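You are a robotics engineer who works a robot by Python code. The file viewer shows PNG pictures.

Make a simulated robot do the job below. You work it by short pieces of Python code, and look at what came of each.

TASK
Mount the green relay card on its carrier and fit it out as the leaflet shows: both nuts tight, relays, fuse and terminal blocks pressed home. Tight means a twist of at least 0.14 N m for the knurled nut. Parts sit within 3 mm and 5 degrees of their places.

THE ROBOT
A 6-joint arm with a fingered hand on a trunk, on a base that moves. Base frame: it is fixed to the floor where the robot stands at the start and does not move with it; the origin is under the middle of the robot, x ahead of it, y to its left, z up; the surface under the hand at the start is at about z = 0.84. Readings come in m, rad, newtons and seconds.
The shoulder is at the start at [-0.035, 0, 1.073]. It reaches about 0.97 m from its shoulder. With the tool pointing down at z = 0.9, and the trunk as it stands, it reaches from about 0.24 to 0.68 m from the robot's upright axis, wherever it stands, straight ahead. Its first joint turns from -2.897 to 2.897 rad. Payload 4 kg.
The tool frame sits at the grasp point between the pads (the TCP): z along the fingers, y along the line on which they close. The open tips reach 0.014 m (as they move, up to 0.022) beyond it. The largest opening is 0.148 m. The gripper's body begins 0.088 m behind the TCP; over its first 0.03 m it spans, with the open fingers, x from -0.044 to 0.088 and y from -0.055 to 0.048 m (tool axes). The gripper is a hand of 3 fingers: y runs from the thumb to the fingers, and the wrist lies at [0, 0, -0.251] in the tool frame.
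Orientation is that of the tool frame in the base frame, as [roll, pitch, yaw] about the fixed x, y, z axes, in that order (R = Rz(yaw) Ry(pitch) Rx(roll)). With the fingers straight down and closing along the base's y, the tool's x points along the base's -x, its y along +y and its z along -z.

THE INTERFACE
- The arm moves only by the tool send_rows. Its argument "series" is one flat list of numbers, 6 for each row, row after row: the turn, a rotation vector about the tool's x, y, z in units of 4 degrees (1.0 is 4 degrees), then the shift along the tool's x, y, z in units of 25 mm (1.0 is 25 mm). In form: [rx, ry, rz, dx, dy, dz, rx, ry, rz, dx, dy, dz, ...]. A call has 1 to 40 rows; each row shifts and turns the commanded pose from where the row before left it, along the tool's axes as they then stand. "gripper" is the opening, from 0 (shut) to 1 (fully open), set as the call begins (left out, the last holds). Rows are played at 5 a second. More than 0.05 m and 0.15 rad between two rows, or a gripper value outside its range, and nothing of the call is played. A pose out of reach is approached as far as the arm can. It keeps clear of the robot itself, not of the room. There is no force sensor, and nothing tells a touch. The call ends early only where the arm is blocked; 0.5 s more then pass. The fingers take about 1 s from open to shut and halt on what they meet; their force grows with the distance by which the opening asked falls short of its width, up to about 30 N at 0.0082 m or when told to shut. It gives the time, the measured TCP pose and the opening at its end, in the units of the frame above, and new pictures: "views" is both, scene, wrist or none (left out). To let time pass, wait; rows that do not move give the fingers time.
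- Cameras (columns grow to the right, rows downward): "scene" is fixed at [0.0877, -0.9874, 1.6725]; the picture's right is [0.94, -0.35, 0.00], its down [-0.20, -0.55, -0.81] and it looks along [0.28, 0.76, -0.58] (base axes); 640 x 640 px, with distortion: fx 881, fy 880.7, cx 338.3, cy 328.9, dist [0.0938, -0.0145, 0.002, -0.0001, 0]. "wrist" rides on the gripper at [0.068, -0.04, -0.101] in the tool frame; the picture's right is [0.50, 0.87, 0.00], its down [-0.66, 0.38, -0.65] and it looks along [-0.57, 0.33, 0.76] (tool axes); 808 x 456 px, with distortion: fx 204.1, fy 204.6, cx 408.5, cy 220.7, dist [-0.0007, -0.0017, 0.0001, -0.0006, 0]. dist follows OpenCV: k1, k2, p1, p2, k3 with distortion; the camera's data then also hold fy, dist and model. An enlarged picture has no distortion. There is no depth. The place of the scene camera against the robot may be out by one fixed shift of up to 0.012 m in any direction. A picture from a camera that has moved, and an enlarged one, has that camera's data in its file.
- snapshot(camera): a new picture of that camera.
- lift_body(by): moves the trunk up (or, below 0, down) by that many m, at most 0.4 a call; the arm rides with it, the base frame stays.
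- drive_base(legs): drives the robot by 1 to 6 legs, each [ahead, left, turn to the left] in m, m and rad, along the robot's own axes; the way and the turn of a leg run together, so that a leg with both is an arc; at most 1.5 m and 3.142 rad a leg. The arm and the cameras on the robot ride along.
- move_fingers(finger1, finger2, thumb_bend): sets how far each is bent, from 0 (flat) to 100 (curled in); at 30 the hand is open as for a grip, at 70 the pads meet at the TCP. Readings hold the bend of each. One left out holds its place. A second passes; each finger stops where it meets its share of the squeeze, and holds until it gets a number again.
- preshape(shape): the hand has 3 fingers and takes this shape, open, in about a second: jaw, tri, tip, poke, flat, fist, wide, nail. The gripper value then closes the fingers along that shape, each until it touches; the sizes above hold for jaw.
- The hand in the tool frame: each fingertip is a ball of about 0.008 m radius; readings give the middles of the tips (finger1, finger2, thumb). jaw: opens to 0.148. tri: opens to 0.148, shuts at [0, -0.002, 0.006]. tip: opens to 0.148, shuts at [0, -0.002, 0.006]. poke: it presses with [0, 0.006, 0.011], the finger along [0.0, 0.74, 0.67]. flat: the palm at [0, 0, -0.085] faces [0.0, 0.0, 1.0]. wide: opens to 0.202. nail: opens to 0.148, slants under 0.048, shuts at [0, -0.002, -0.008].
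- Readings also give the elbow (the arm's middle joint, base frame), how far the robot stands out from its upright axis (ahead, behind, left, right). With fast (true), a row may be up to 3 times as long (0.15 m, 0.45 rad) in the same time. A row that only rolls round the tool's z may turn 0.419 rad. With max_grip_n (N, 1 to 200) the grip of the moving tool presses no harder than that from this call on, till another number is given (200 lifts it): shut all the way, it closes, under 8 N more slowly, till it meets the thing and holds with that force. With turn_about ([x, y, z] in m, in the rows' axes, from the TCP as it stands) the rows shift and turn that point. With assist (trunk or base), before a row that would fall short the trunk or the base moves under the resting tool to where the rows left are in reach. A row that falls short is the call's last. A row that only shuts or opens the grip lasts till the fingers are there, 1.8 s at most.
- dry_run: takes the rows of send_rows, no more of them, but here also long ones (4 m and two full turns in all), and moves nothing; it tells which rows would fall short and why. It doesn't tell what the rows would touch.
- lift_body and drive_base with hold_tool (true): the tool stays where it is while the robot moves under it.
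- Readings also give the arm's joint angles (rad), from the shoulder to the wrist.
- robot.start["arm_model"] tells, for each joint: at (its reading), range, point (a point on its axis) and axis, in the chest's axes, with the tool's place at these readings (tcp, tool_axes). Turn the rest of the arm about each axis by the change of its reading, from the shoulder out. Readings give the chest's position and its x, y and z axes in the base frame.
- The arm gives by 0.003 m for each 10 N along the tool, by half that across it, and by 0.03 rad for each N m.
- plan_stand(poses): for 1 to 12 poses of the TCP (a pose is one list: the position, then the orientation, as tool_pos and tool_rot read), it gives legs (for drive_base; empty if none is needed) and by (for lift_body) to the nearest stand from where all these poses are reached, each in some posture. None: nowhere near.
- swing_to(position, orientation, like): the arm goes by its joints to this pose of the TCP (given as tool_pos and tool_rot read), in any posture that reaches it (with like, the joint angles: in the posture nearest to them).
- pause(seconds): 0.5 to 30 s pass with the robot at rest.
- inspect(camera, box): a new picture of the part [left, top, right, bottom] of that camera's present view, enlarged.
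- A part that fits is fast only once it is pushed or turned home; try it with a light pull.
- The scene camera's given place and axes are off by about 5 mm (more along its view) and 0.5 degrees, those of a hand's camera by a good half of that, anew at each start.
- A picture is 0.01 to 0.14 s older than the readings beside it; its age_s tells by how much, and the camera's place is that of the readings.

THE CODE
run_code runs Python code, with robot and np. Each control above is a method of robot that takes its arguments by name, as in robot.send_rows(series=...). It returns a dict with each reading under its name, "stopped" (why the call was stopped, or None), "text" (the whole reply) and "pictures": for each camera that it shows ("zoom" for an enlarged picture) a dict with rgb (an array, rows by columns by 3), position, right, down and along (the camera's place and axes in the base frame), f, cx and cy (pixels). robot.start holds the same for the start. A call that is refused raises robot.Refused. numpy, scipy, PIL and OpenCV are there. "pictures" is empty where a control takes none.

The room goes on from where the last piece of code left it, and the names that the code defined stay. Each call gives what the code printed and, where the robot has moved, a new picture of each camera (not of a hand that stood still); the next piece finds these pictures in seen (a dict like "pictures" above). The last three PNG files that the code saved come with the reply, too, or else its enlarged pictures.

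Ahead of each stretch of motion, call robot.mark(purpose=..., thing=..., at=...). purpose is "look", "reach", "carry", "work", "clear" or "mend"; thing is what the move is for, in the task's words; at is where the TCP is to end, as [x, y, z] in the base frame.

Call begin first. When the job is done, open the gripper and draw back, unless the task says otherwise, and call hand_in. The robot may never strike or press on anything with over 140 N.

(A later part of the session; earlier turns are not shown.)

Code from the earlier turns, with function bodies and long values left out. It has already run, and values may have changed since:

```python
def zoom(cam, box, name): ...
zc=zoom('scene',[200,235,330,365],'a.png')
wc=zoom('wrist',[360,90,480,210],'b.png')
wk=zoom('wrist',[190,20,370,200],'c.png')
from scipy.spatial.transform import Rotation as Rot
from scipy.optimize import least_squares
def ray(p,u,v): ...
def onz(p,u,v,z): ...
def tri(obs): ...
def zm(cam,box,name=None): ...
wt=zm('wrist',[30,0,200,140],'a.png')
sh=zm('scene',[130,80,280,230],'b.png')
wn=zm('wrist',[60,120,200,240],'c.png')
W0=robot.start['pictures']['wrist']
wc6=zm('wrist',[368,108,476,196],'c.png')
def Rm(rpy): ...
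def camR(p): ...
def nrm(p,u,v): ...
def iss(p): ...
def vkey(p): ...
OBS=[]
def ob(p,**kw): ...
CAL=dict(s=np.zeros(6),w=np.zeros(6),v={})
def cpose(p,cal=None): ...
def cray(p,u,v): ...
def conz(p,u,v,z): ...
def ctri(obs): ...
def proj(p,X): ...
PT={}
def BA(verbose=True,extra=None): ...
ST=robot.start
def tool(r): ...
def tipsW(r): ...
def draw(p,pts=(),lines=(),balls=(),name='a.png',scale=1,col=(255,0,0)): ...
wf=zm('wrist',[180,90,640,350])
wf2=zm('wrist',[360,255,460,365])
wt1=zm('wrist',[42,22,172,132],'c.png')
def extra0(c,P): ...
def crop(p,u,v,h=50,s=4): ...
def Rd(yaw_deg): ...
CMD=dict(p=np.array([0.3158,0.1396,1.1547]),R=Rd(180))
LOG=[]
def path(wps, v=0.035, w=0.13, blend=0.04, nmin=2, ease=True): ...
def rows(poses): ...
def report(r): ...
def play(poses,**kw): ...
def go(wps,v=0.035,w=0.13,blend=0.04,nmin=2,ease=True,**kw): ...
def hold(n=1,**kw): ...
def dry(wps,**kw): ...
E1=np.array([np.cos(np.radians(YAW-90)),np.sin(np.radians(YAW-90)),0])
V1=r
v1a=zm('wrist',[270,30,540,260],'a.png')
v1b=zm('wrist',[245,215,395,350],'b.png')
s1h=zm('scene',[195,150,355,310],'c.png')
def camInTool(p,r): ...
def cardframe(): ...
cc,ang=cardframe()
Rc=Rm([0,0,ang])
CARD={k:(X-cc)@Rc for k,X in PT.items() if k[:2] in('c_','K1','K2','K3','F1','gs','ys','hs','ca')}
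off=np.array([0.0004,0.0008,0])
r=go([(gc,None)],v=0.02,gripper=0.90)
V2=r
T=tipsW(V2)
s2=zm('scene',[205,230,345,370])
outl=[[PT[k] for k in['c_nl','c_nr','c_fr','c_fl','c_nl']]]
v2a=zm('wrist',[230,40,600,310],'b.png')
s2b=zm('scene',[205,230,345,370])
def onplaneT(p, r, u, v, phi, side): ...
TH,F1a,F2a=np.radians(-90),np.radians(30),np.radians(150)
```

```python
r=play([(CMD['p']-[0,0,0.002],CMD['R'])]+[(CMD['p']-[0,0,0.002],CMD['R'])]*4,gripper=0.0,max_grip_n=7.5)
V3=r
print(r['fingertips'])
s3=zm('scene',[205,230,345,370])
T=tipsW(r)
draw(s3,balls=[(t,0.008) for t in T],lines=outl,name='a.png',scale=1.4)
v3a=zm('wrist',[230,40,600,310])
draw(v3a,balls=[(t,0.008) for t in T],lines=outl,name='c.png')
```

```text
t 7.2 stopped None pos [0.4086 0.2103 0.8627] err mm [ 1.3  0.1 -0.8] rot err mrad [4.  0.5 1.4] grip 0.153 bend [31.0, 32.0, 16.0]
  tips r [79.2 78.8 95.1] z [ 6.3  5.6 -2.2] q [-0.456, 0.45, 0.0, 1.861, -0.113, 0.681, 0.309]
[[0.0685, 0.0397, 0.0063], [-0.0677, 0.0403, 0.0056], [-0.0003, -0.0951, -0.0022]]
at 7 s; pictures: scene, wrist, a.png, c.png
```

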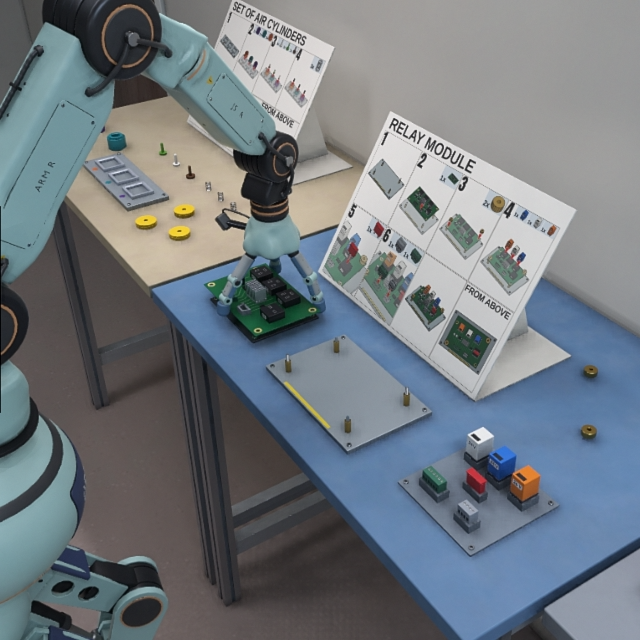

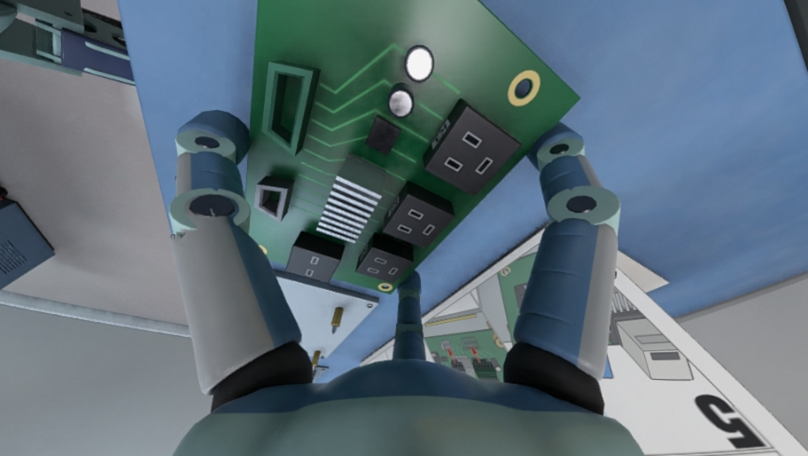

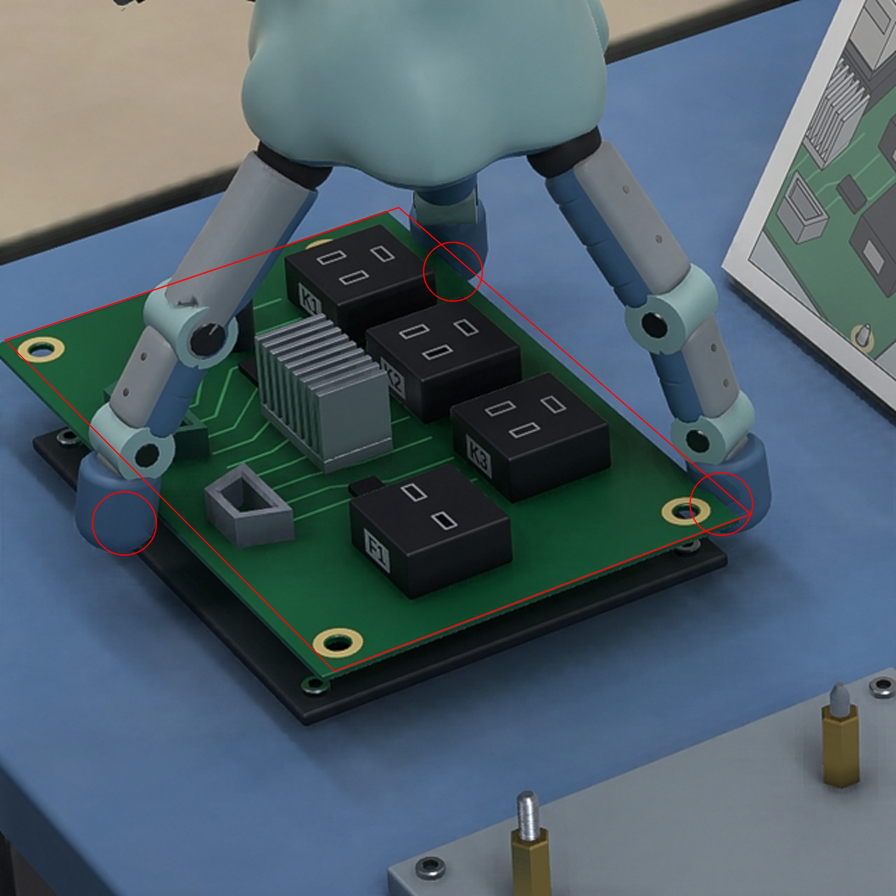

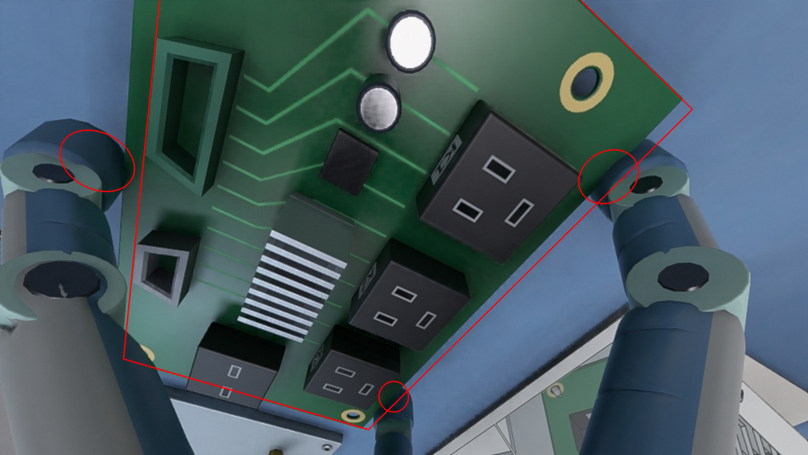

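```python
shift=np.array([0.0528,-0.2492,0])+0.003*E1
P0=CMD['p'].copy()
robot.mark(purpose='carry',thing='green relay card',at=[float(a) for a in P0+shift+[0,0,0.0035]])
r=go([(P0+[0,0,0.03],None)],v=0.012,gripper=0.0,max_grip_n=12)
V4=r;print(r['fingertips'])
s4=zm('scene',[200,215,340,355],'a.png')
v4a=zm('wrist',[230,40,600,310],'b.png')
```

```text
t 8.7 stopped None pos [0.4075 0.2111 0.8948] err mm [0.2 0.9 1.3] rot err mrad [4.  0.5 1.4] grip 0.0932 bend [47.0, 47.0, 42.0]
  tips r [50.4 49.9 62.4] z [6.2 6.5 6.2] q [-0.459, 0.396, 0.0, 1.848, -0.105, 0.747, 0.302]
[[0.0435, 0.0255, 0.0062], [-0.0431, 0.0252, 0.0065], [0.0002, -0.0624, 0.0062]]
at 10 s; pictures: scene, wrist, a.png, b.png
```

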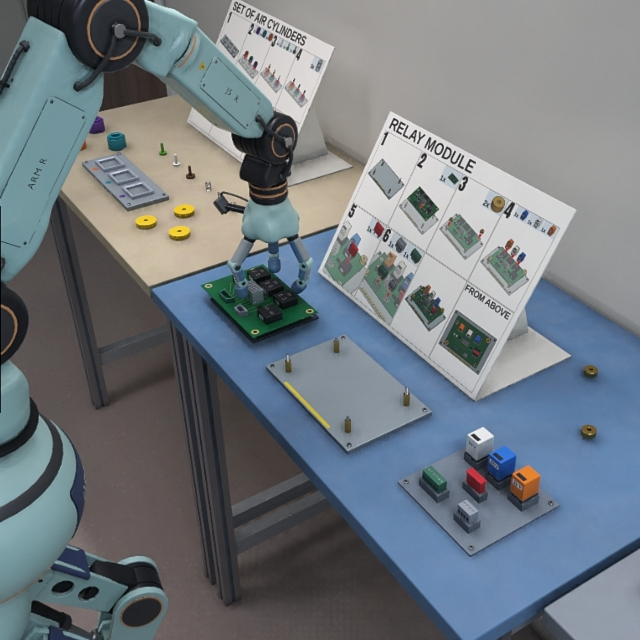

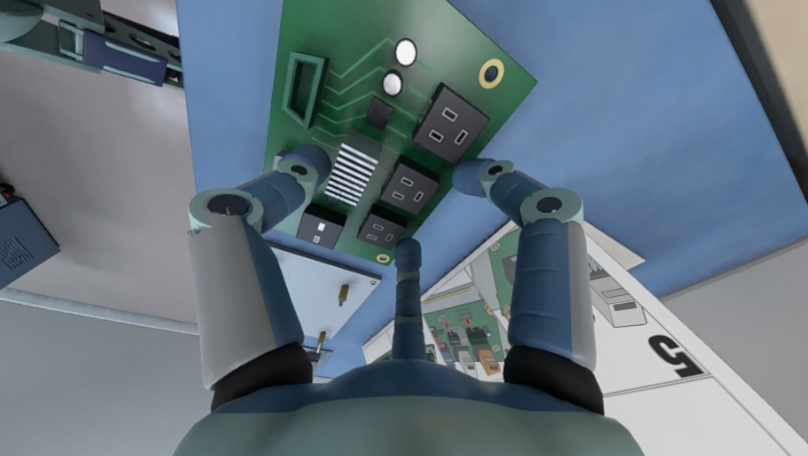

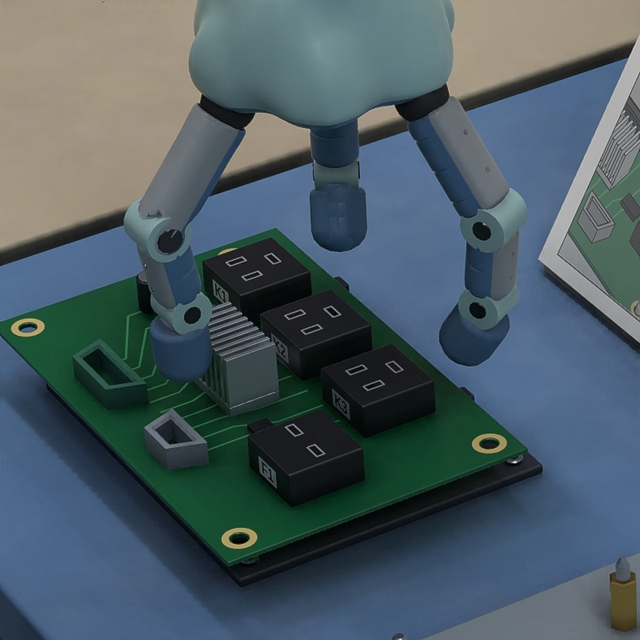

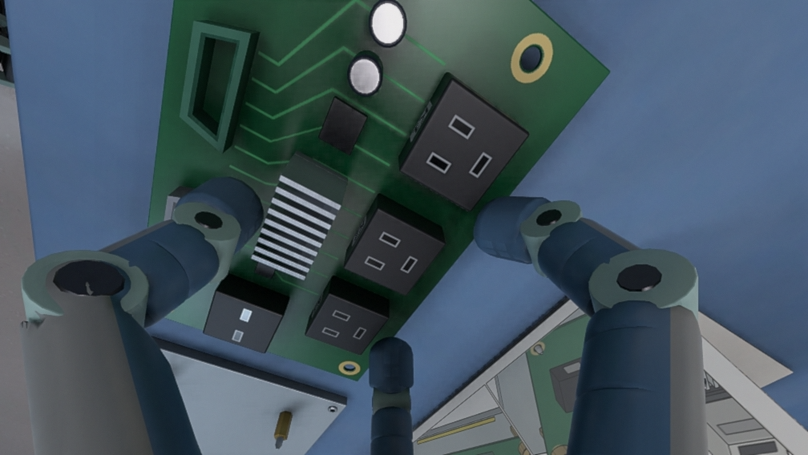

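```python
d=robot.dry_run(series=[0]*6);print(d['text'])
def fitpose(model,obs,x0,free=(0,1,2,3,4,5),verbose=True):
    # obs: (pic,name,u,v); x=[x,y,z,rx,ry,yaw]
    x0=np.array(x0,float);free=list(free)
    def full(y):
        x=x0.copy();x[free]=y;return x
    def res(y):
        x=full(y);R=Rm(x[3:]);return np.concatenate([proj(p,x[:3]+R@model[k])[0]-(u,v) for p,k,u,v in obs])
    s=least_squares(res,x0[free],x_scale=1e-3,loss='soft_l1',f_scale=2);x=full(s.x)
    if verbose: print('pos',x[:3],'deg',np.degrees(x[3:]).round(2),'rms',np.sqrt(np.mean(s.fun**2)).round(2),'max',np.abs(s.fun).max().round(1))
    return x
def O(p,**kw): return [(p,k,u,v) for k,(u,v) in kw.items()]
oS=O(s4,c_hnl=(28,327),c_hnr=(240,539),c_hfr=(489,444),c_nr=(230,565),c_fr=(528,450),c_fl=(275,228),K1a=(236,261),K1b=(252,275),K1c=(273,258),K2a=(296,314),K2b=(313,329),K2c=(335,311),K3a=(357,369),K3b=(374,385),K3c=(395,366),F1a=(293,430),F1b=(316,450))
oW=O(v4a,c_hfl=(532,58),c_fl=(610,71),c_hfr=(349,368),c_fr=(357,381),K1a=(462,126),K1b=(438,162),K1c=(480,164),K2a=(390,240),K2b=(374,263),K2c=(409,264),K3a=(341,315),K3b=(330,331),K3c=(360,333),F1a=(245,315),F1b=(238,336),cap1=(388,22),cap2=(366,75))
x0=np.r_[cc,0,0,ang]
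for o_ in (oS,oW,oS+oW):
    x=fitpose(CARD,o_,x0);print('  shift',((x[:3]-cc)@Rc*1000).round(1))
XC=x
print({k:(v*1000).round(1) for k,v in CARD.items() if k[:2]=='hs'})
```

```text
every row is in reach
fingertips at the last pose, as now bent (base frame): [[0.416, 0.239, 0.887], [0.429, 0.188, 0.887], [0.351, 0.198, 0.887]]
pos [0.3722 0.2009 0.8679] deg [ 0.19 -0.04 13.3 ] rms 0.84 max 2.0
  shift [-14.1  -1.8   0.6]
pos [0.375  0.2036 0.8668] deg [-0.15  0.14 13.17] rms 0.47 max 1.3
  shift [-10.7   0.2  -0.4]
pos [0.3742 0.2038 0.866 ] deg [ 0.11 -0.52 12.73] rms 2.33 max 6.7
  shift [-11.5   0.5  -1.2]
{'hs_nl': array([-17. ,  19.6,  23.9]), 'hs_nr': array([-16.4, -13.5,  23.4]), 'hs_fr': array([  3.6, -12.8,  23.4]), 'hs_fl': array([ 2.6, 20.5, 23.5])}
at 10 s; pictures: scene, wrist
```

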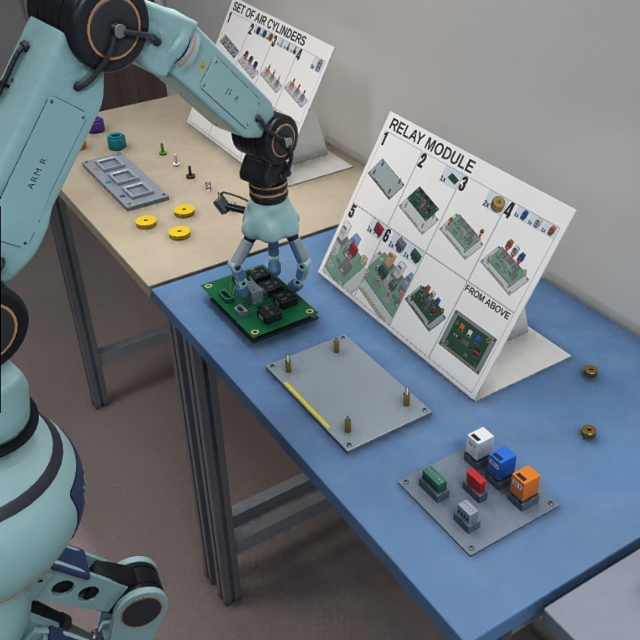

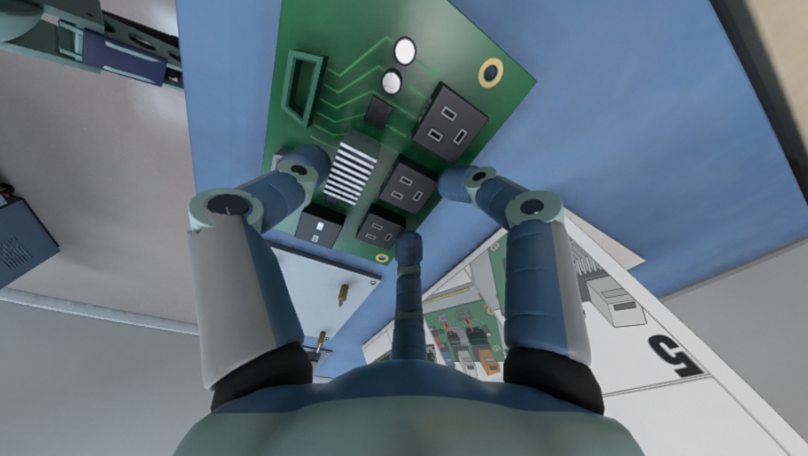

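```python
d=robot.dry_run(series=[0]*6);print(d['text'])
s5=zm('scene',[215,225,325,335],'a.png')
v5a=zm('wrist',[230,40,600,310],'b.png')
d=robot.dry_run(series=[0]*6);print(d['text'])
```

```text
every row is in reach
fingertips at the last pose, as now bent (base frame): [[0.416, 0.239, 0.887], [0.429, 0.188, 0.887], [0.351, 0.198, 0.887]]
every row is in reach
fingertips at the last pose, as now bent (base frame): [[0.416, 0.239, 0.887], [0.429, 0.188, 0.887], [0.351, 0.198, 0.887]]
at 10 s; pictures: scene, wrist, a.png, b.png
```

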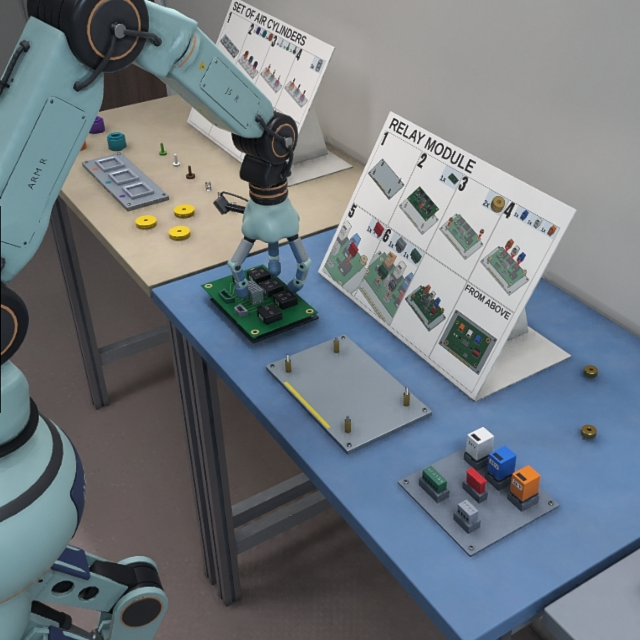

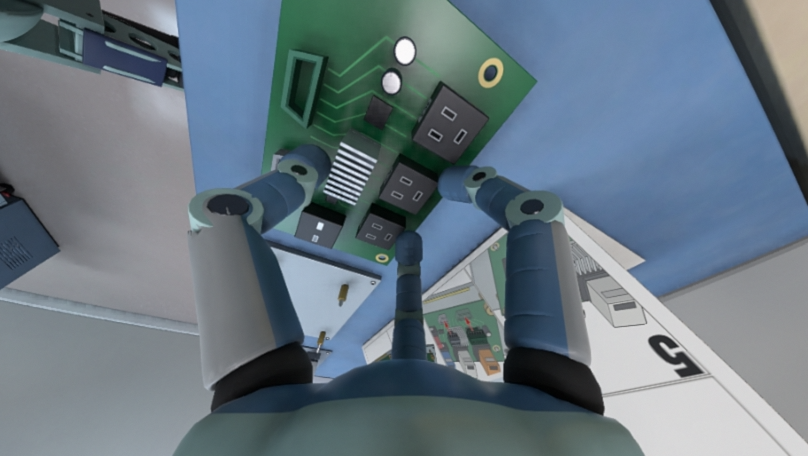

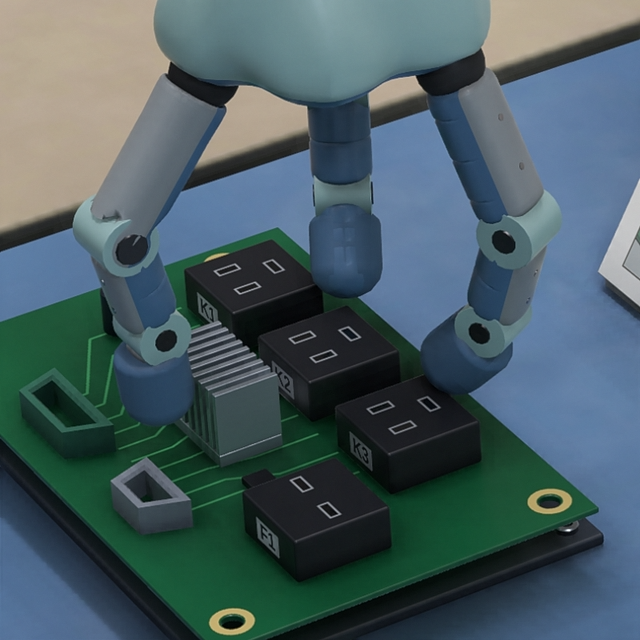

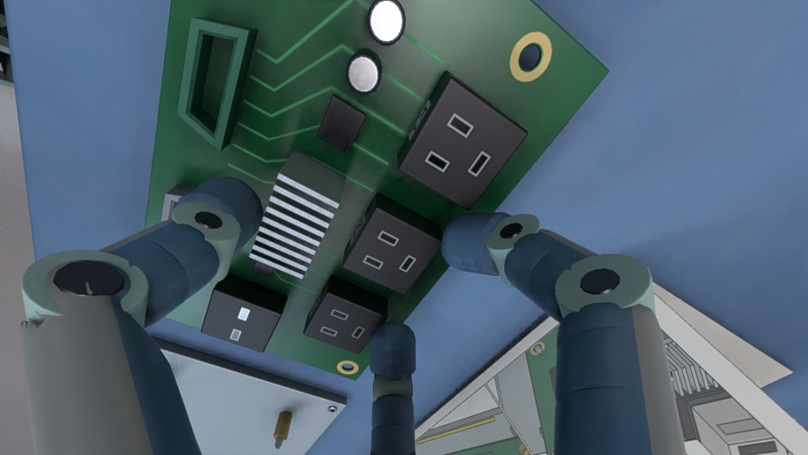

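```python
oS=O(s5,c_hnr=(233,621),c_hfr=(549,501),c_fr=(599,510),c_fl=(277,228),K1a=(227,271),K1b=(247,288),K1c=(274,266),K2a=(303,338),K2b=(323,356),K2c=(350,334),K3a=(380,408),K3b=(402,428),K3c=(429,404),F1a=(301,484),F1b=(329,510))
oW=O(v5a,c_hfl=(531,57),c_fl=(609,70),c_hfr=(348,367),c_fr=(356,380),K1a=(461,125),K1b=(437,161),K1c=(479,163),K2a=(389,239),K2b=(373,262),K2c=(408,263),K3a=(340,314),K3b=(329,331),K3c=(359,332),F1a=(243,314),F1b=(236,335),cap1=(386,20),cap2=(364,73))
for o_ in (oS,oW,oS+oW):
    x=fitpose(CARD,o_,x0);print('  shift',((x[:3]-cc)@Rc*1000).round(1))
XC=x
Vx=dict(tool_pos=CMD['p']+off,tool_rot=V4['tool_rot'])
print('f2 r30',onplaneT(s5,Vx,478,333,F2a,.009),onplaneT(s5,Vx,503,241,F2a,.009),'f1 wrist',onplaneT(v5a,Vx,511,231,F1a,-.009),onplaneT(v5a,Vx,599,281,F1a,-.009))
print('th r58',onplaneT(s5,Vx,166,341,TH,-.009),onplaneT(s5,Vx,133,247,TH,-.009),'wrist',onplaneT(v5a,Vx,208,220,TH,.009),onplaneT(v5a,Vx,89,278,TH,.009))
print(camInTool(v4a,V4), camInTool(v5a,V4))
print([( ((tool(r)[1]-p)*1000).round(1)) for p,R,r in LOG])
```

```text
pos [0.3769 0.2036 0.8666] deg [ 0.07  0.12 13.22] rms 0.78 max 2.2
  shift [-8.9 -0.2 -0.6]
pos [0.3746 0.2036 0.8669] deg [-0.04  0.32 13.09] rms 0.49 max 1.4
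  shift [-11.2   0.3  -0.4]
pos [0.3759 0.2033 0.8668] deg [ 0.11  0.36 13.68] rms 2.38 max 5.7
  shift [-9.9 -0.3 -0.5]
f2 r30 [ 49.4 -12.2] [ 58.5 -44.6] f1 wrist [ 45.4 -10.2] [ 56.1 -41.7]
th r58 [ 59.7 -16.9] [ 67.1 -49.8] wrist [ 60.8 -18. ] [ 69.6 -49.4]
(array([ 0.0694, -0.0398, -0.0988]), array([-0.643 , -0.3745,  1.0011])) (array([ 0.0693, -0.0396, -0.0988]), array([-0.6431, -0.3743,  1.0009]))
[array([ 0.4,  0.1, -0.3]), array([0.4, 1.4, 0. ]), array([0.8, 0.6, 0. ]), array([ 1.3,  0.1, -0.8]), array([0.2, 0.9, 1.3])]
at 10 s; pictures: none, as the robot has not moved
```

```python
for nm,p,uv in [('zc',zc,(583,400)),('s2',s2,(727/1.4,554/1.4)),('s3',s3,(727/1.4,554/1.4)),('s4',s4,(542,464)),('s5',s5,(604,534))]:
    print(nm,conz(p,*uv,0.848),p['age_s'])
s6=zm('scene',[215,225,325,335]);v6=zm('wrist',[230,40,600,310])
print(np.abs(s6['rgb'].astype(int)-s5['rgb']).mean(),np.abs(v6['rgb'].astype(int)-v5a['rgb']).mean(),s6['age_s'],v6['age_s'])
print({k:v for k,v in v6.items() if k!='rgb'})
print({k:v for k,v in v4a.items() if k!='rgb'})
print(V4['text'])
```

```text
zc [0.4613 0.1445 0.848 ] 0.073
s2 [0.4613 0.1436 0.848 ] 0.117
s3 [0.4613 0.1436 0.848 ] 0.079
s4 [0.4613 0.1438 0.848 ] 0.114
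s5 [0.4614 0.143  0.848 ] 0.107
0.7989029947916667 12.281957893591557 0.107 0.017
{'position': array([0.3532, 0.2692, 0.9939]), 'right': array([0.7304, 0.6831, 0.    ]), 'down': array([ 0.5187, -0.5546,  0.6507]), 'along': array([ 0.4445, -0.4751, -0.7594]), 'f': 342.9, 'cx': 392.1, 'cy': 305.1, 'age_s': 0.017}
{'position': array([0.353 , 0.2692, 0.9939]), 'right': array([ 0.7305,  0.6829, -0.0001]), 'down': array([ 0.5187, -0.5547,  0.6507]), 'along': array([ 0.4443, -0.4753, -0.7594]), 'f': 342.9, 'cx': 392.1, 'cy': 305.1, 'age_s': 0.033}
time: 8.7
tool_pos: [0.4075, 0.2111, 0.8948]
tool_rot: [-3.142, -0.004, 1.8]
grip_width: 0.0932
shape: wide
bend: [47.0, 47.0, 42.0]
fingertips: [[0.0435, 0.0255, 0.0062], [-0.0431, 0.0252, 0.0065], [0.0002, -0.0624, 0.0062]]
joint angles: [-0.459, 0.396, 0.0, 1.848, -0.105, 0.747, 0.302]
elbow: [0.1778, 0.0797, 1.3713]
joints allow a turn about the tool's z of: [2.618, -3.316]
trunk travel left (down, up): [-0.225, 0.092]
robot x, y, heading: [-0.0007, 0.0035, 0.003]
stands out: [0.469, 0.302, 0.355, 0.26]
chest position: [-0.0648, -0.0008, 1.0786]
chest axes: [[0.9857, 0.0, -0.1686], [0.0, 1.0, 0.0], [0.1686, 0.0, 0.9857]]
at 10 s; pictures: 058_zoom.png, 059_zoom.png
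```

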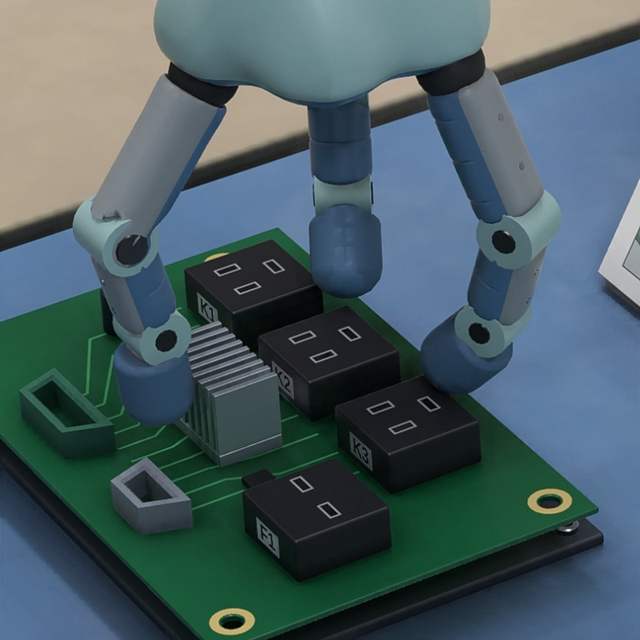

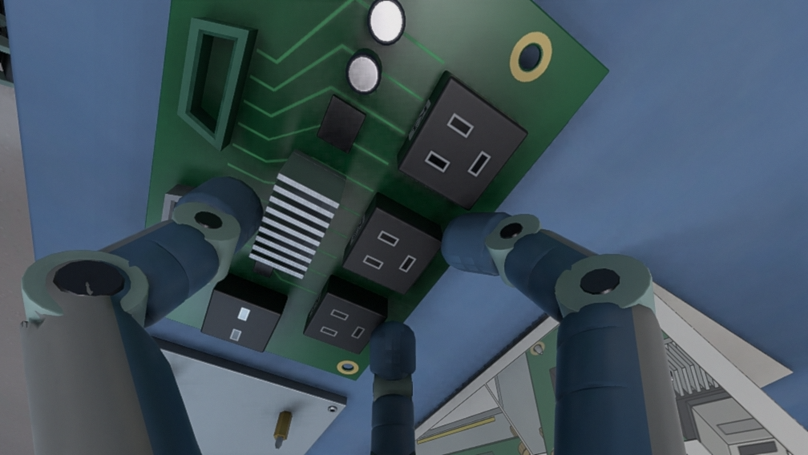

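```python
AM=robot.start['arm_model']
def FK(q,cp,ca,upto=7):
    Rt=np.eye(3);t=np.zeros(3);pts=[]
    for i in range(7):
        a=np.array(AM['axis'][i]);pt=np.array(AM['point'][i]);pts.append(Rt@pt+t)
        if np.linalg.norm(a)<0.5: continue
        Ri=Rot.from_rotvec(a/np.linalg.norm(a)*(q[i]-AM['at'][i])).as_matrix()
        t=Rt@(pt-Ri@pt)+t;Rt=Rt@Ri
    C=np.array(ca).T
    return C@Rt@np.array(AM['tool_axes']).T, np.array(cp)+C@(Rt@np.array(AM['tcp'])+t), np.array(pts)@C.T+cp
def FKr(r): return FK(r['joint angles'],r['chest position'],r['chest axes'])
pics=[W0,v1a,v2a,v3a,v4a]
for (p,R,r),pic in zip(LOG,pics):
    Rf,of,_=FKr(r);Rr,orr=tool(r)
    oc=np.array(pic['position'])-Rr@np.array([0.068,-0.04,-0.101])
    print('read',((orr-p)*1000).round(1),'fk',((of-p)*1000).round(1),'cam',((oc-p)*1000).round(1),'| rot read',(Rot.from_matrix(Rr@R.T).as_rotvec()*1000).round(1),'fk',(Rot.from_matrix(Rf@R.T).as_rotvec()*1000).round(1),'cam',Rot.from_matrix(R.T@camR(pic)).as_rotvec())
```

```text
read [ 0.4  0.1 -0.3] fk [-0.3 -0.3 -0.3] cam [-1.1  1.3 -1.7] | rot read [ 0.6 -0.  -0.6] fk [ 0.1  0.9 -1.1] cam [-0.6449 -0.373   1.0011]
read [0.4 1.4 0. ] fk [-0.1  0.2  1.7] cam [1.2 2.3 1.1] | rot read [4.  0.5 1.4] fk [ 3.3  1.4 -0.6] cam [-0.6425 -0.3688  1.0022]
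read [0.8 0.6 0. ] fk [-0.7 -0.1  1.3] cam [0.8 1.6 0.8] | rot read [4.  0.5 1.4] fk [3.2 1.4 2.4] cam [-0.6443 -0.3708  1.0006]
read [ 1.3  0.1 -0.8] fk [-0.5  0.2  0.9] cam [1.1 1.8 0.3] | rot read [4.  0.5 1.4] fk [3.  1.3 1.5] cam [-0.644  -0.3677  0.9998]
read [0.2 0.9 1.3] fk [ 0.1 -0.4  0.7] cam [ 0.   2.3 -0.9] | rot read [4.  0.5 1.4] fk [3.6 0.6 0.7] cam [-0.6414 -0.3703  1.001 ]
at 10 s; pictures: none, as the robot has not moved
```

```python
HE_R=Rot.from_rotvec([-0.6444,-0.3739,1.0011]).as_matrix();HE_t=np.array([0.0690,-0.0393,-0.1007])
OFF=np.array([0.0005,0.0006,0.0])
def fused(r,pc,pic=None,free=True):
    R,o=tool(r)
    est=[(o,1/0.6**2)]
    if free: est.append((pc+OFF,1/0.5**2))
    if pic is not None: est.append((np.array(pic.get('pos0',pic['position']))-R@HE_t,1/0.9**2))
    return R,sum(a*w for a,w in est)/sum(w for a,w in est)
def fix(p,r,pc,free=True):
    p.setdefault('pos0',np.array(p['position']))
    R,o=fused(r,pc,p,free);C=R@HE_R
    p['position']=o+R@HE_t;p['right'],p['down'],p['along']=C.T;p['tool']=(R,o);return p
for p in (wc,wc6,wk,wt,wt1,wn,wf,wf2): fix(p,ST,LOG[0][0])
for p in (v1a,v1b): fix(p,V1,LOG[1][0])
fix(v2a,V2,LOG[2][0]);fix(v3a,V3,LOG[3][0]);fix(v4a,V4,LOG[4][0]);v5a['pos0']=v4a['pos0'];fix(v5a,V4,LOG[4][0])
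ob(v2a,c_hnr=(151,350),c_hfr=(359,413),c_hfl=(593,89),c_fl=(684,103),c_fr=(369,425),K1a=(508,172),K1b=(477,212),K1c=(526,214),K2a=(413,293),K2b=(395,317),K2c=(434,318),K3a=(354,370),K3b=(341,385),K3c=(374,386),F1a=(246,368),F1b=(237,389),cap1=(426,51),cap2=(394,114),s_fl=(328,444),
   gs_nl=(181,52),gs_nr=(167,156),gs_fr=(218,198),gs_fl=(250,66),ys_nl=(156,245),ys_nr=(150,281),ys_fr=(191,304),ys_fl=(206,251))
for p,k,u,v in oS+oW: OBS.append((p,'B'+k,u,v))
ob(v5a,s_fl=(332,408),pin_fl=(278,449))
CAL['v']={};VS=np.array([0.0005]*3+[0.0005]*3)
BA(extra=extra0)
cc,ang=cardframe();Rc=Rm([0,0,ang]);print('card',cc,np.degrees(ang))
CARD={k:(X-cc)@Rc for k,X in PT.items() if k[:2] in('c_','K1','K2','K3','F1','gs','ys','hs','ca')}
for o_ in (oS,oW,oS+oW):
    x=fitpose(CARD,o_,x0);print('  shift',((x[:3]-cc)@Rc*1000).round(1))
XC=x
```

```text
rms px 0.49 worst [('gs_nr', 1, np.float64(3.2)), ('pin_fl', 1, np.float64(2.4)), ('gs_fl', 4, np.float64(2.4)), ('ys_nl', 3, np.float64(2.0)), ('pin_fl', 2, np.float64(1.9))]
scene [  2.6684 -11.3168   6.4509   3.2674  -1.5955   6.039 ] +- [1.6895 2.9802 2.512  4.2309 3.0044 3.3269]
wrist [-0.5899  0.9677  3.1827  0.6649 -0.089  -0.2901] +- [1.2163 2.447  2.8136 0.8103 1.6689 1.8933]
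 view [0.2472 0.1007 1.2551] [ 0.05  0.17 -0.35  0.02 -0.19  0.17]
 view [0.3537 0.2689 0.9948] [0.02 0.05 0.   0.19 0.02 0.2 ]
 view [0.354  0.2686 0.9666] [-0.04 -0.17  0.43  0.2   0.1   0.02]
 view [0.3547 0.2699 1.0125] [-0.04 -0.04 -0.02 -0.41  0.07 -0.43]
pt sd mm [1.0631 0.8916 2.5175]
card [0.3851 0.2063 0.8662] 13.011778985682744
pos [0.3765 0.2039 0.8657] deg [ 0.08  0.07 13.18] rms 0.79 max 2.2
  shift [-8.9 -0.3 -0.6]
pos [0.3758 0.2041 0.8671] deg [-0.01  0.22 13.04] rms 0.5 max 1.3
  shift [-9.6 -0.   0.9]
pos [0.3763 0.2037 0.8659] deg [ 0.   -0.05 13.17] rms 1.06 max 2.9
  shift [-9.1 -0.5 -0.4]
at 10 s; pictures: none, as the robot has not moved
```

```python
Rcard=Rm(XC[3:]);g=XC[:3]+Rm([0,0,XC[5]])@np.array([0.0267,0.003,0.0157])-OFF
robot.mark(purpose='mend',thing='green relay card',at=[float(a) for a in g])
ps=[(CMD['p'].copy(),CMD['R'])]+path([(np.r_[g[:2],CMD['p'][2]-0.001],None),(g,None)],v=0.006,blend=0.002)
r=play(ps,gripper=0.098/0.202)
V6=r
v6a=zm('wrist',[230,40,600,310],'b.png');fix(v6a,r,CMD['p'])
s6=zm('scene',[210,230,330,350]);T=tipsW(r)
draw(s6,balls=[(t,0.008) for t in T],name='a.png',scale=1.3)
print((T-XC[:3])@Rm([0,0,XC[5]])*1000)
```

```text
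t 12.1 stopped None pos [0.4001 0.2115 0.8806] err mm [-1.1 -0.6 -1. ] rot err mrad [2.  0.1 1.4] grip 0.0986 bend [43.0, 43.0, 44.0]
  tips r [57.5 57.  57.1] z [6.2 5.9 6.7] q [-0.468, 0.408, 0.0, 1.874, -0.113, 0.71, 0.319]
[[ 53.9384  51.8366   8.6486]
 [ 52.1652 -47.8626   8.7485]
 [-32.1977   2.3008   8.0143]]
at 12 s; pictures: scene, wrist, b.png, a.png
```

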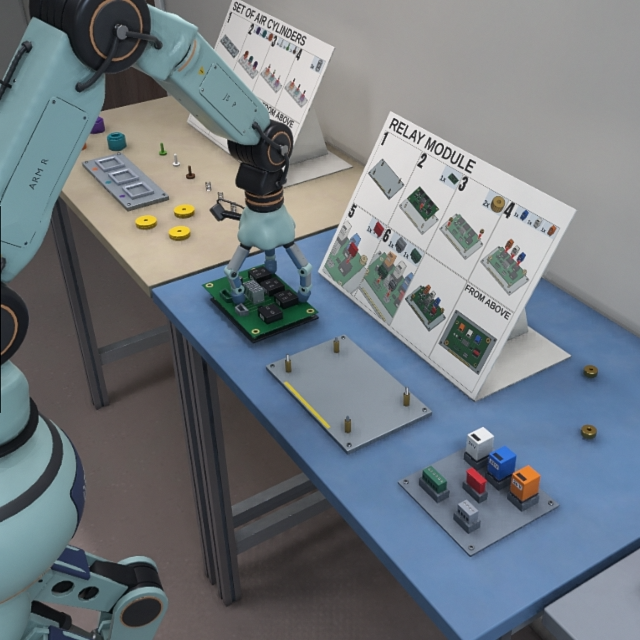

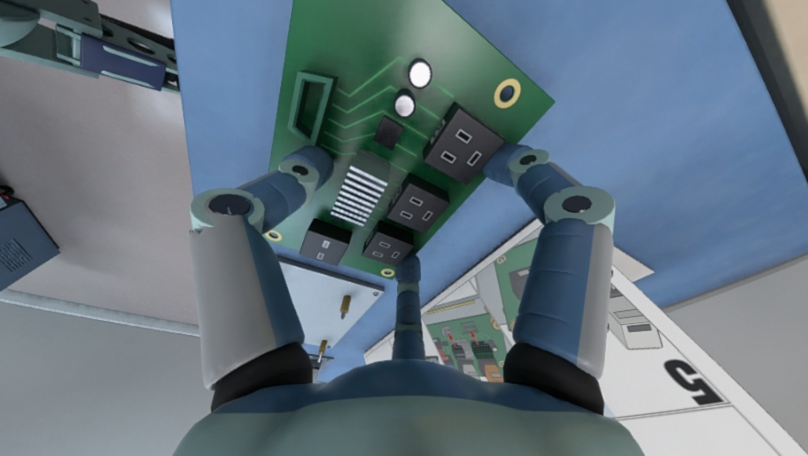

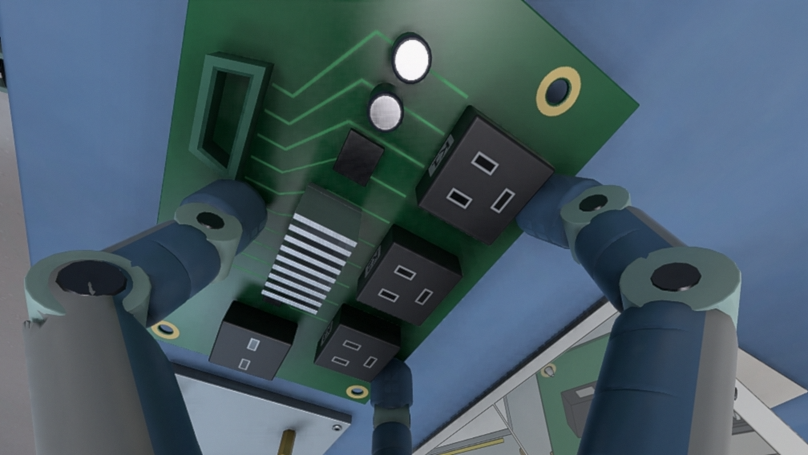

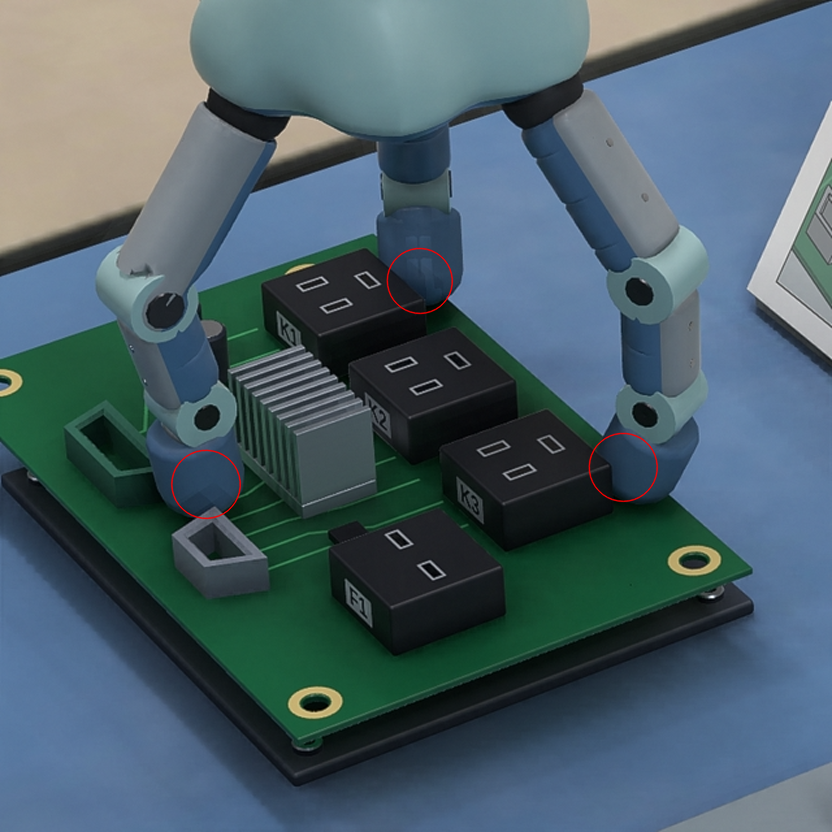

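```python
r=hold(3,gripper=0.0815/0.202,max_grip_n=20)
V7=r;print(r['fingertips'])
s7=zm('scene',[210,230,330,350]);T=tipsW(r)
draw(s7,balls=[(t,0.008) for t in T],name='a.png',scale=1.3)
print((T-XC[:3])@Rm([0,0,XC[5]])*1000)
print(robot.dry_run(series=[0]*6)['text'])
```

```text
t 14.0 stopped None pos [0.4001 0.2117 0.8806] err mm [-1.1 -0.4 -1. ] rot err mrad [4.  0.5 1.4] grip 0.0806 bend [50.0, 49.0, 47.0]
  tips r [45.6 46.2 50.7] z [5.3 5.8 6.2] q [-0.468, 0.407, 0.0, 1.874, -0.112, 0.71, 0.318]
[[0.0387, 0.0241, 0.0053], [-0.0389, 0.0249, 0.0058], [0.0005, -0.0507, 0.0062]]
[[ 49.0755  41.0435   9.602 ]
 [ 49.8189 -36.5545   8.792 ]
 [-25.752    2.9023   8.5188]]
every row is in reach
fingertips at the last pose, as now bent (base frame): [[0.416, 0.256, 0.875], [0.435, 0.18, 0.875], [0.352, 0.201, 0.875]]
at 14 s; pictures: scene, wrist, a.png
```

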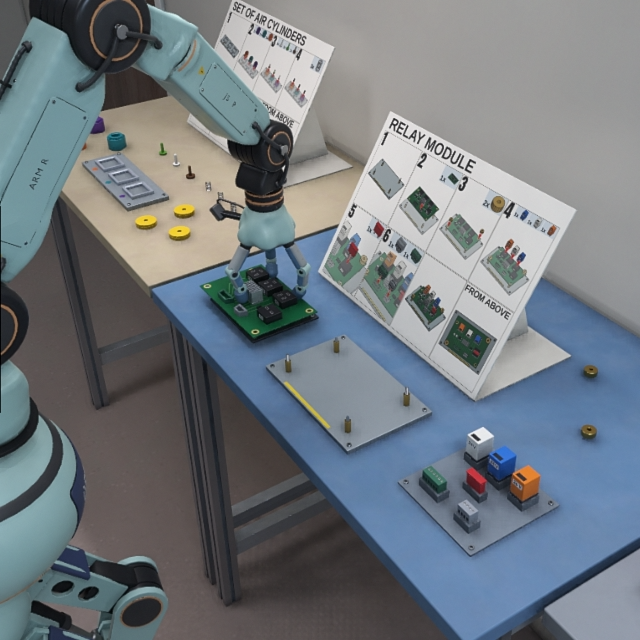

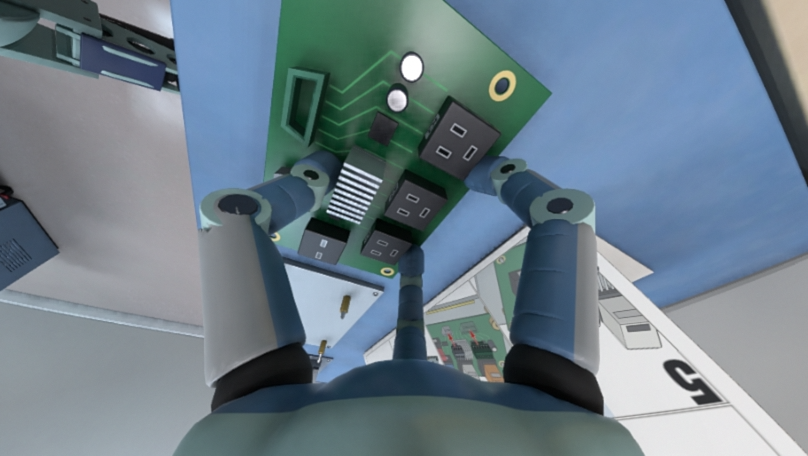

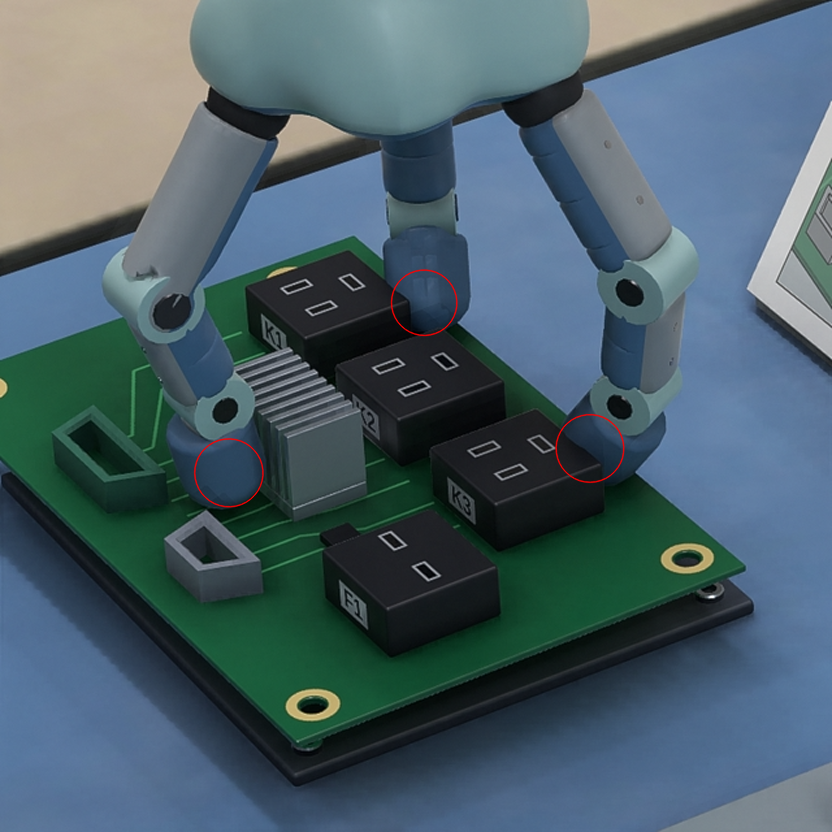

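```python
P0=CMD['p'].copy()
robot.mark(purpose='carry',thing='green relay card',at=[0.4625,-0.037,0.8855])
r=go([(P0+[0,0,0.03],None)],v=0.012,gripper=0.079/0.202)
V8=r;print(r['fingertips'])
s8=zm('scene',[198,215,328,345],'a.png')
v8a=zm('wrist',[230,40,600,310],'b.png');fix(v8a,r,CMD['p'])
```

```text
t 15.5 stopped None pos [0.4014 0.2118 0.9111] err mm [ 0.2 -0.3 -0.5] rot err mrad [ 4.3 -0.6  1.4] grip 0.0765 bend [50.0, 50.0, 49.0]
  tips r [44.6 46.7 47.5] z [6.4 6.2 5.1] q [-0.471, 0.354, 0.0, 1.855, -0.105, 0.78, 0.311]
[[0.0391, 0.0215, 0.0064], [-0.0402, 0.0238, 0.0062], [-0.0003, -0.0475, 0.0051]]
at 16 s; pictures: scene, wrist, a.png, b.png
```

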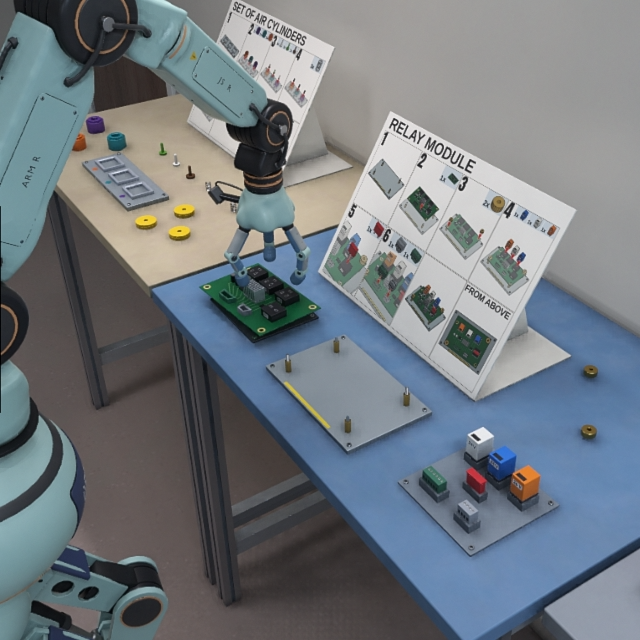

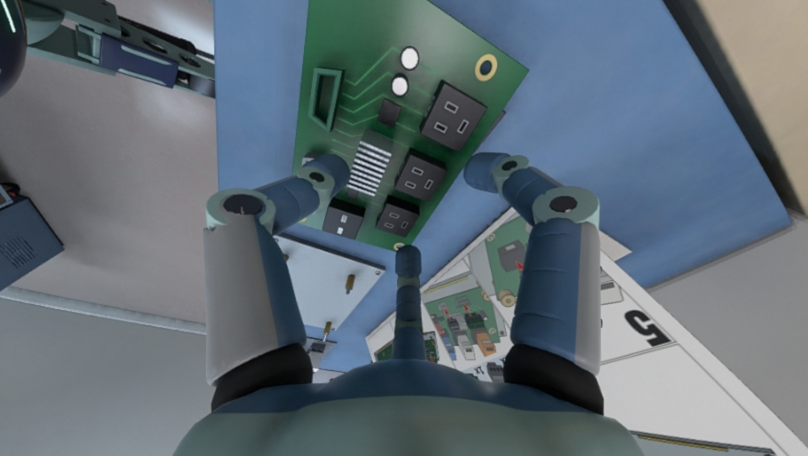

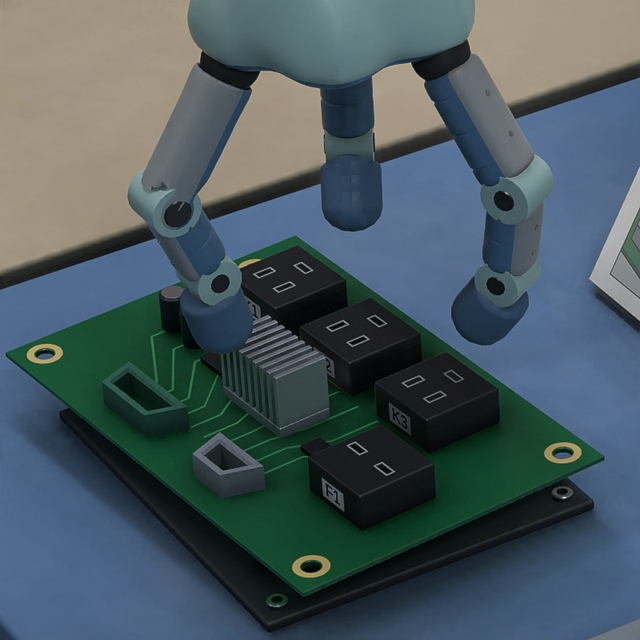

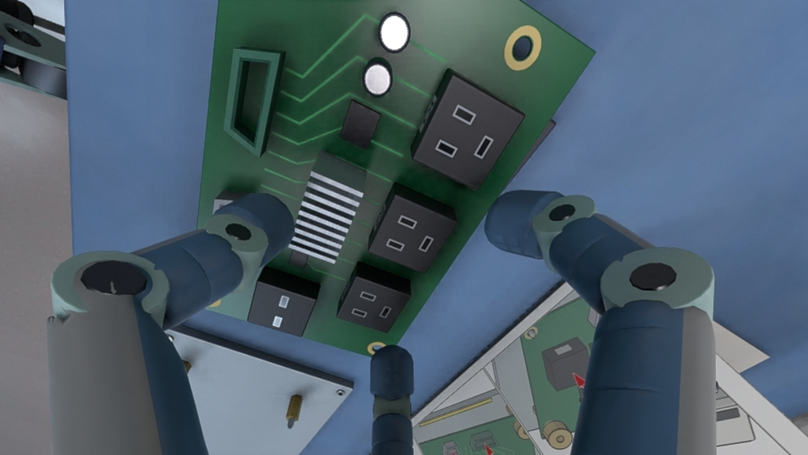

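```python
oS=O(s8,c_hnl=(44,353),c_hnr=(311,566),c_hfr=(563,453),c_nl=(5,352),c_nr=(303,594),c_fr=(605,457),c_fl=(296,236),K1a=(264,272),K1b=(285,286),K1c=(303,268),K2a=(338,325),K2b=(358,341),K2c=(377,321),K3a=(412,381),K3b=(434,397),K3c=(453,376),F1a=(356,448),F1b=(383,469))
oW=O(v8a,c_hfl=(523,48),c_fl=(596,52),K1a=(465,115),K1b=(446,149),K1c=(484,147),K2a=(408,222),K2b=(395,245),K2c=(426,244),K3a=(367,297),K3b=(358,313),K3c=(385,312),F1a=(283,302),F1b=(277,321),cap1=(394,31),cap2=(377,78))
for o_ in (oS,oW,oS+oW):
    x=fitpose(CARD,o_,XC)
XC=x
s8b=zm('scene',[198,215,328,345]);print(np.abs(s8b['rgb'].astype(int)-s8['rgb']).mean())
```

```text
pos [0.378  0.2032 0.8687] deg [ 0.12 -0.06 18.16] rms 0.73 max 1.6
pos [0.3788 0.207  0.8667] deg [-0.06 -0.19 18.13] rms 0.5 max 1.6
pos [0.3789 0.2069 0.8663] deg [ 0.22 -0.13 18.19] rms 0.72 max 1.6
0.7994694010416666
at 16 s; pictures: 072_zoom.png
```

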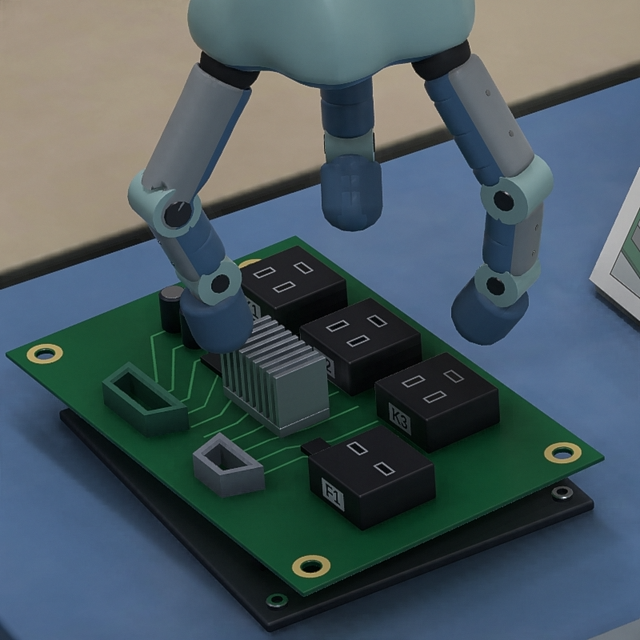

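```python
g=XC[:3]+Rm([0,0,XC[5]])@np.array([0.0275,0.0045,0.0160])
robot.mark(purpose='mend',thing='green relay card',at=[float(a) for a in g])
Rg=Rd(90+np.degrees(XC[5]))
r=go([(g+[0,0,0.022],Rg),(g,None)],v=0.008,w=0.05,blend=0.004,gripper=0.100/0.202)
print(((tipsW(r)-XC[:3])@Rm([0,0,XC[5]])*1000).round(1))
r=hold(3,gripper=0.075/0.202,max_grip_n=20)
V9=r;print(r['fingertips'])
s9=zm('scene',[210,230,330,350]);T=tipsW(r)
draw(s9,balls=[(t,0.008) for t in T],name='a.png',scale=1.3)
print(((T-XC[:3])@Rm([0,0,XC[5]])*1000).round(1))
v9a=zm('wrist',[230,40,600,310],'b.png');fix(v9a,r,CMD['p'])
print(robot.dry_run(series=[0]*6)['text'])
```

```text
t 17.4 stopped None pos [0.4039 0.2199 0.8833] err mm [0.3 0.1 1. ] rot err mrad [3.3 2.8 0.8] grip 0.0971 bend [43.0, 43.0, 44.0]
  tips r [58.2 57.1 58.3] z [5.8 6.1 5.8] q [-0.48, 0.419, 0.0, 1.85, -0.113, 0.726, 0.239]
[[ 57.1  54.8  11.4]
 [ 56.  -45.1  10.7]
 [-30.5   4.9  11.3]]
t 19.1 stopped None pos [0.4038 0.22   0.8835] err mm [0.2 0.2 1.2] rot err mrad [4.  0.7 0.8] grip 0.0766 bend [52.0, 52.0, 47.0]
  tips r [41.7 41.4 50.7] z [5.5 5.  6.1] q [-0.48, 0.419, 0.0, 1.85, -0.112, 0.724, 0.237]
[[0.0338, 0.0244, 0.0055], [-0.0335, 0.0244, 0.005], [0.0005, -0.0507, 0.0061]]
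[[ 52.1  38.5  11.9]
 [ 52.2 -28.8  12.1]
 [-23.    5.1  11.1]]
every row is in reach
fingertips at the last pose, as now bent (base frame): [[0.416, 0.26, 0.877], [0.437, 0.196, 0.877], [0.355, 0.204, 0.876]]
at 19 s; pictures: scene, wrist, a.png, b.png
```

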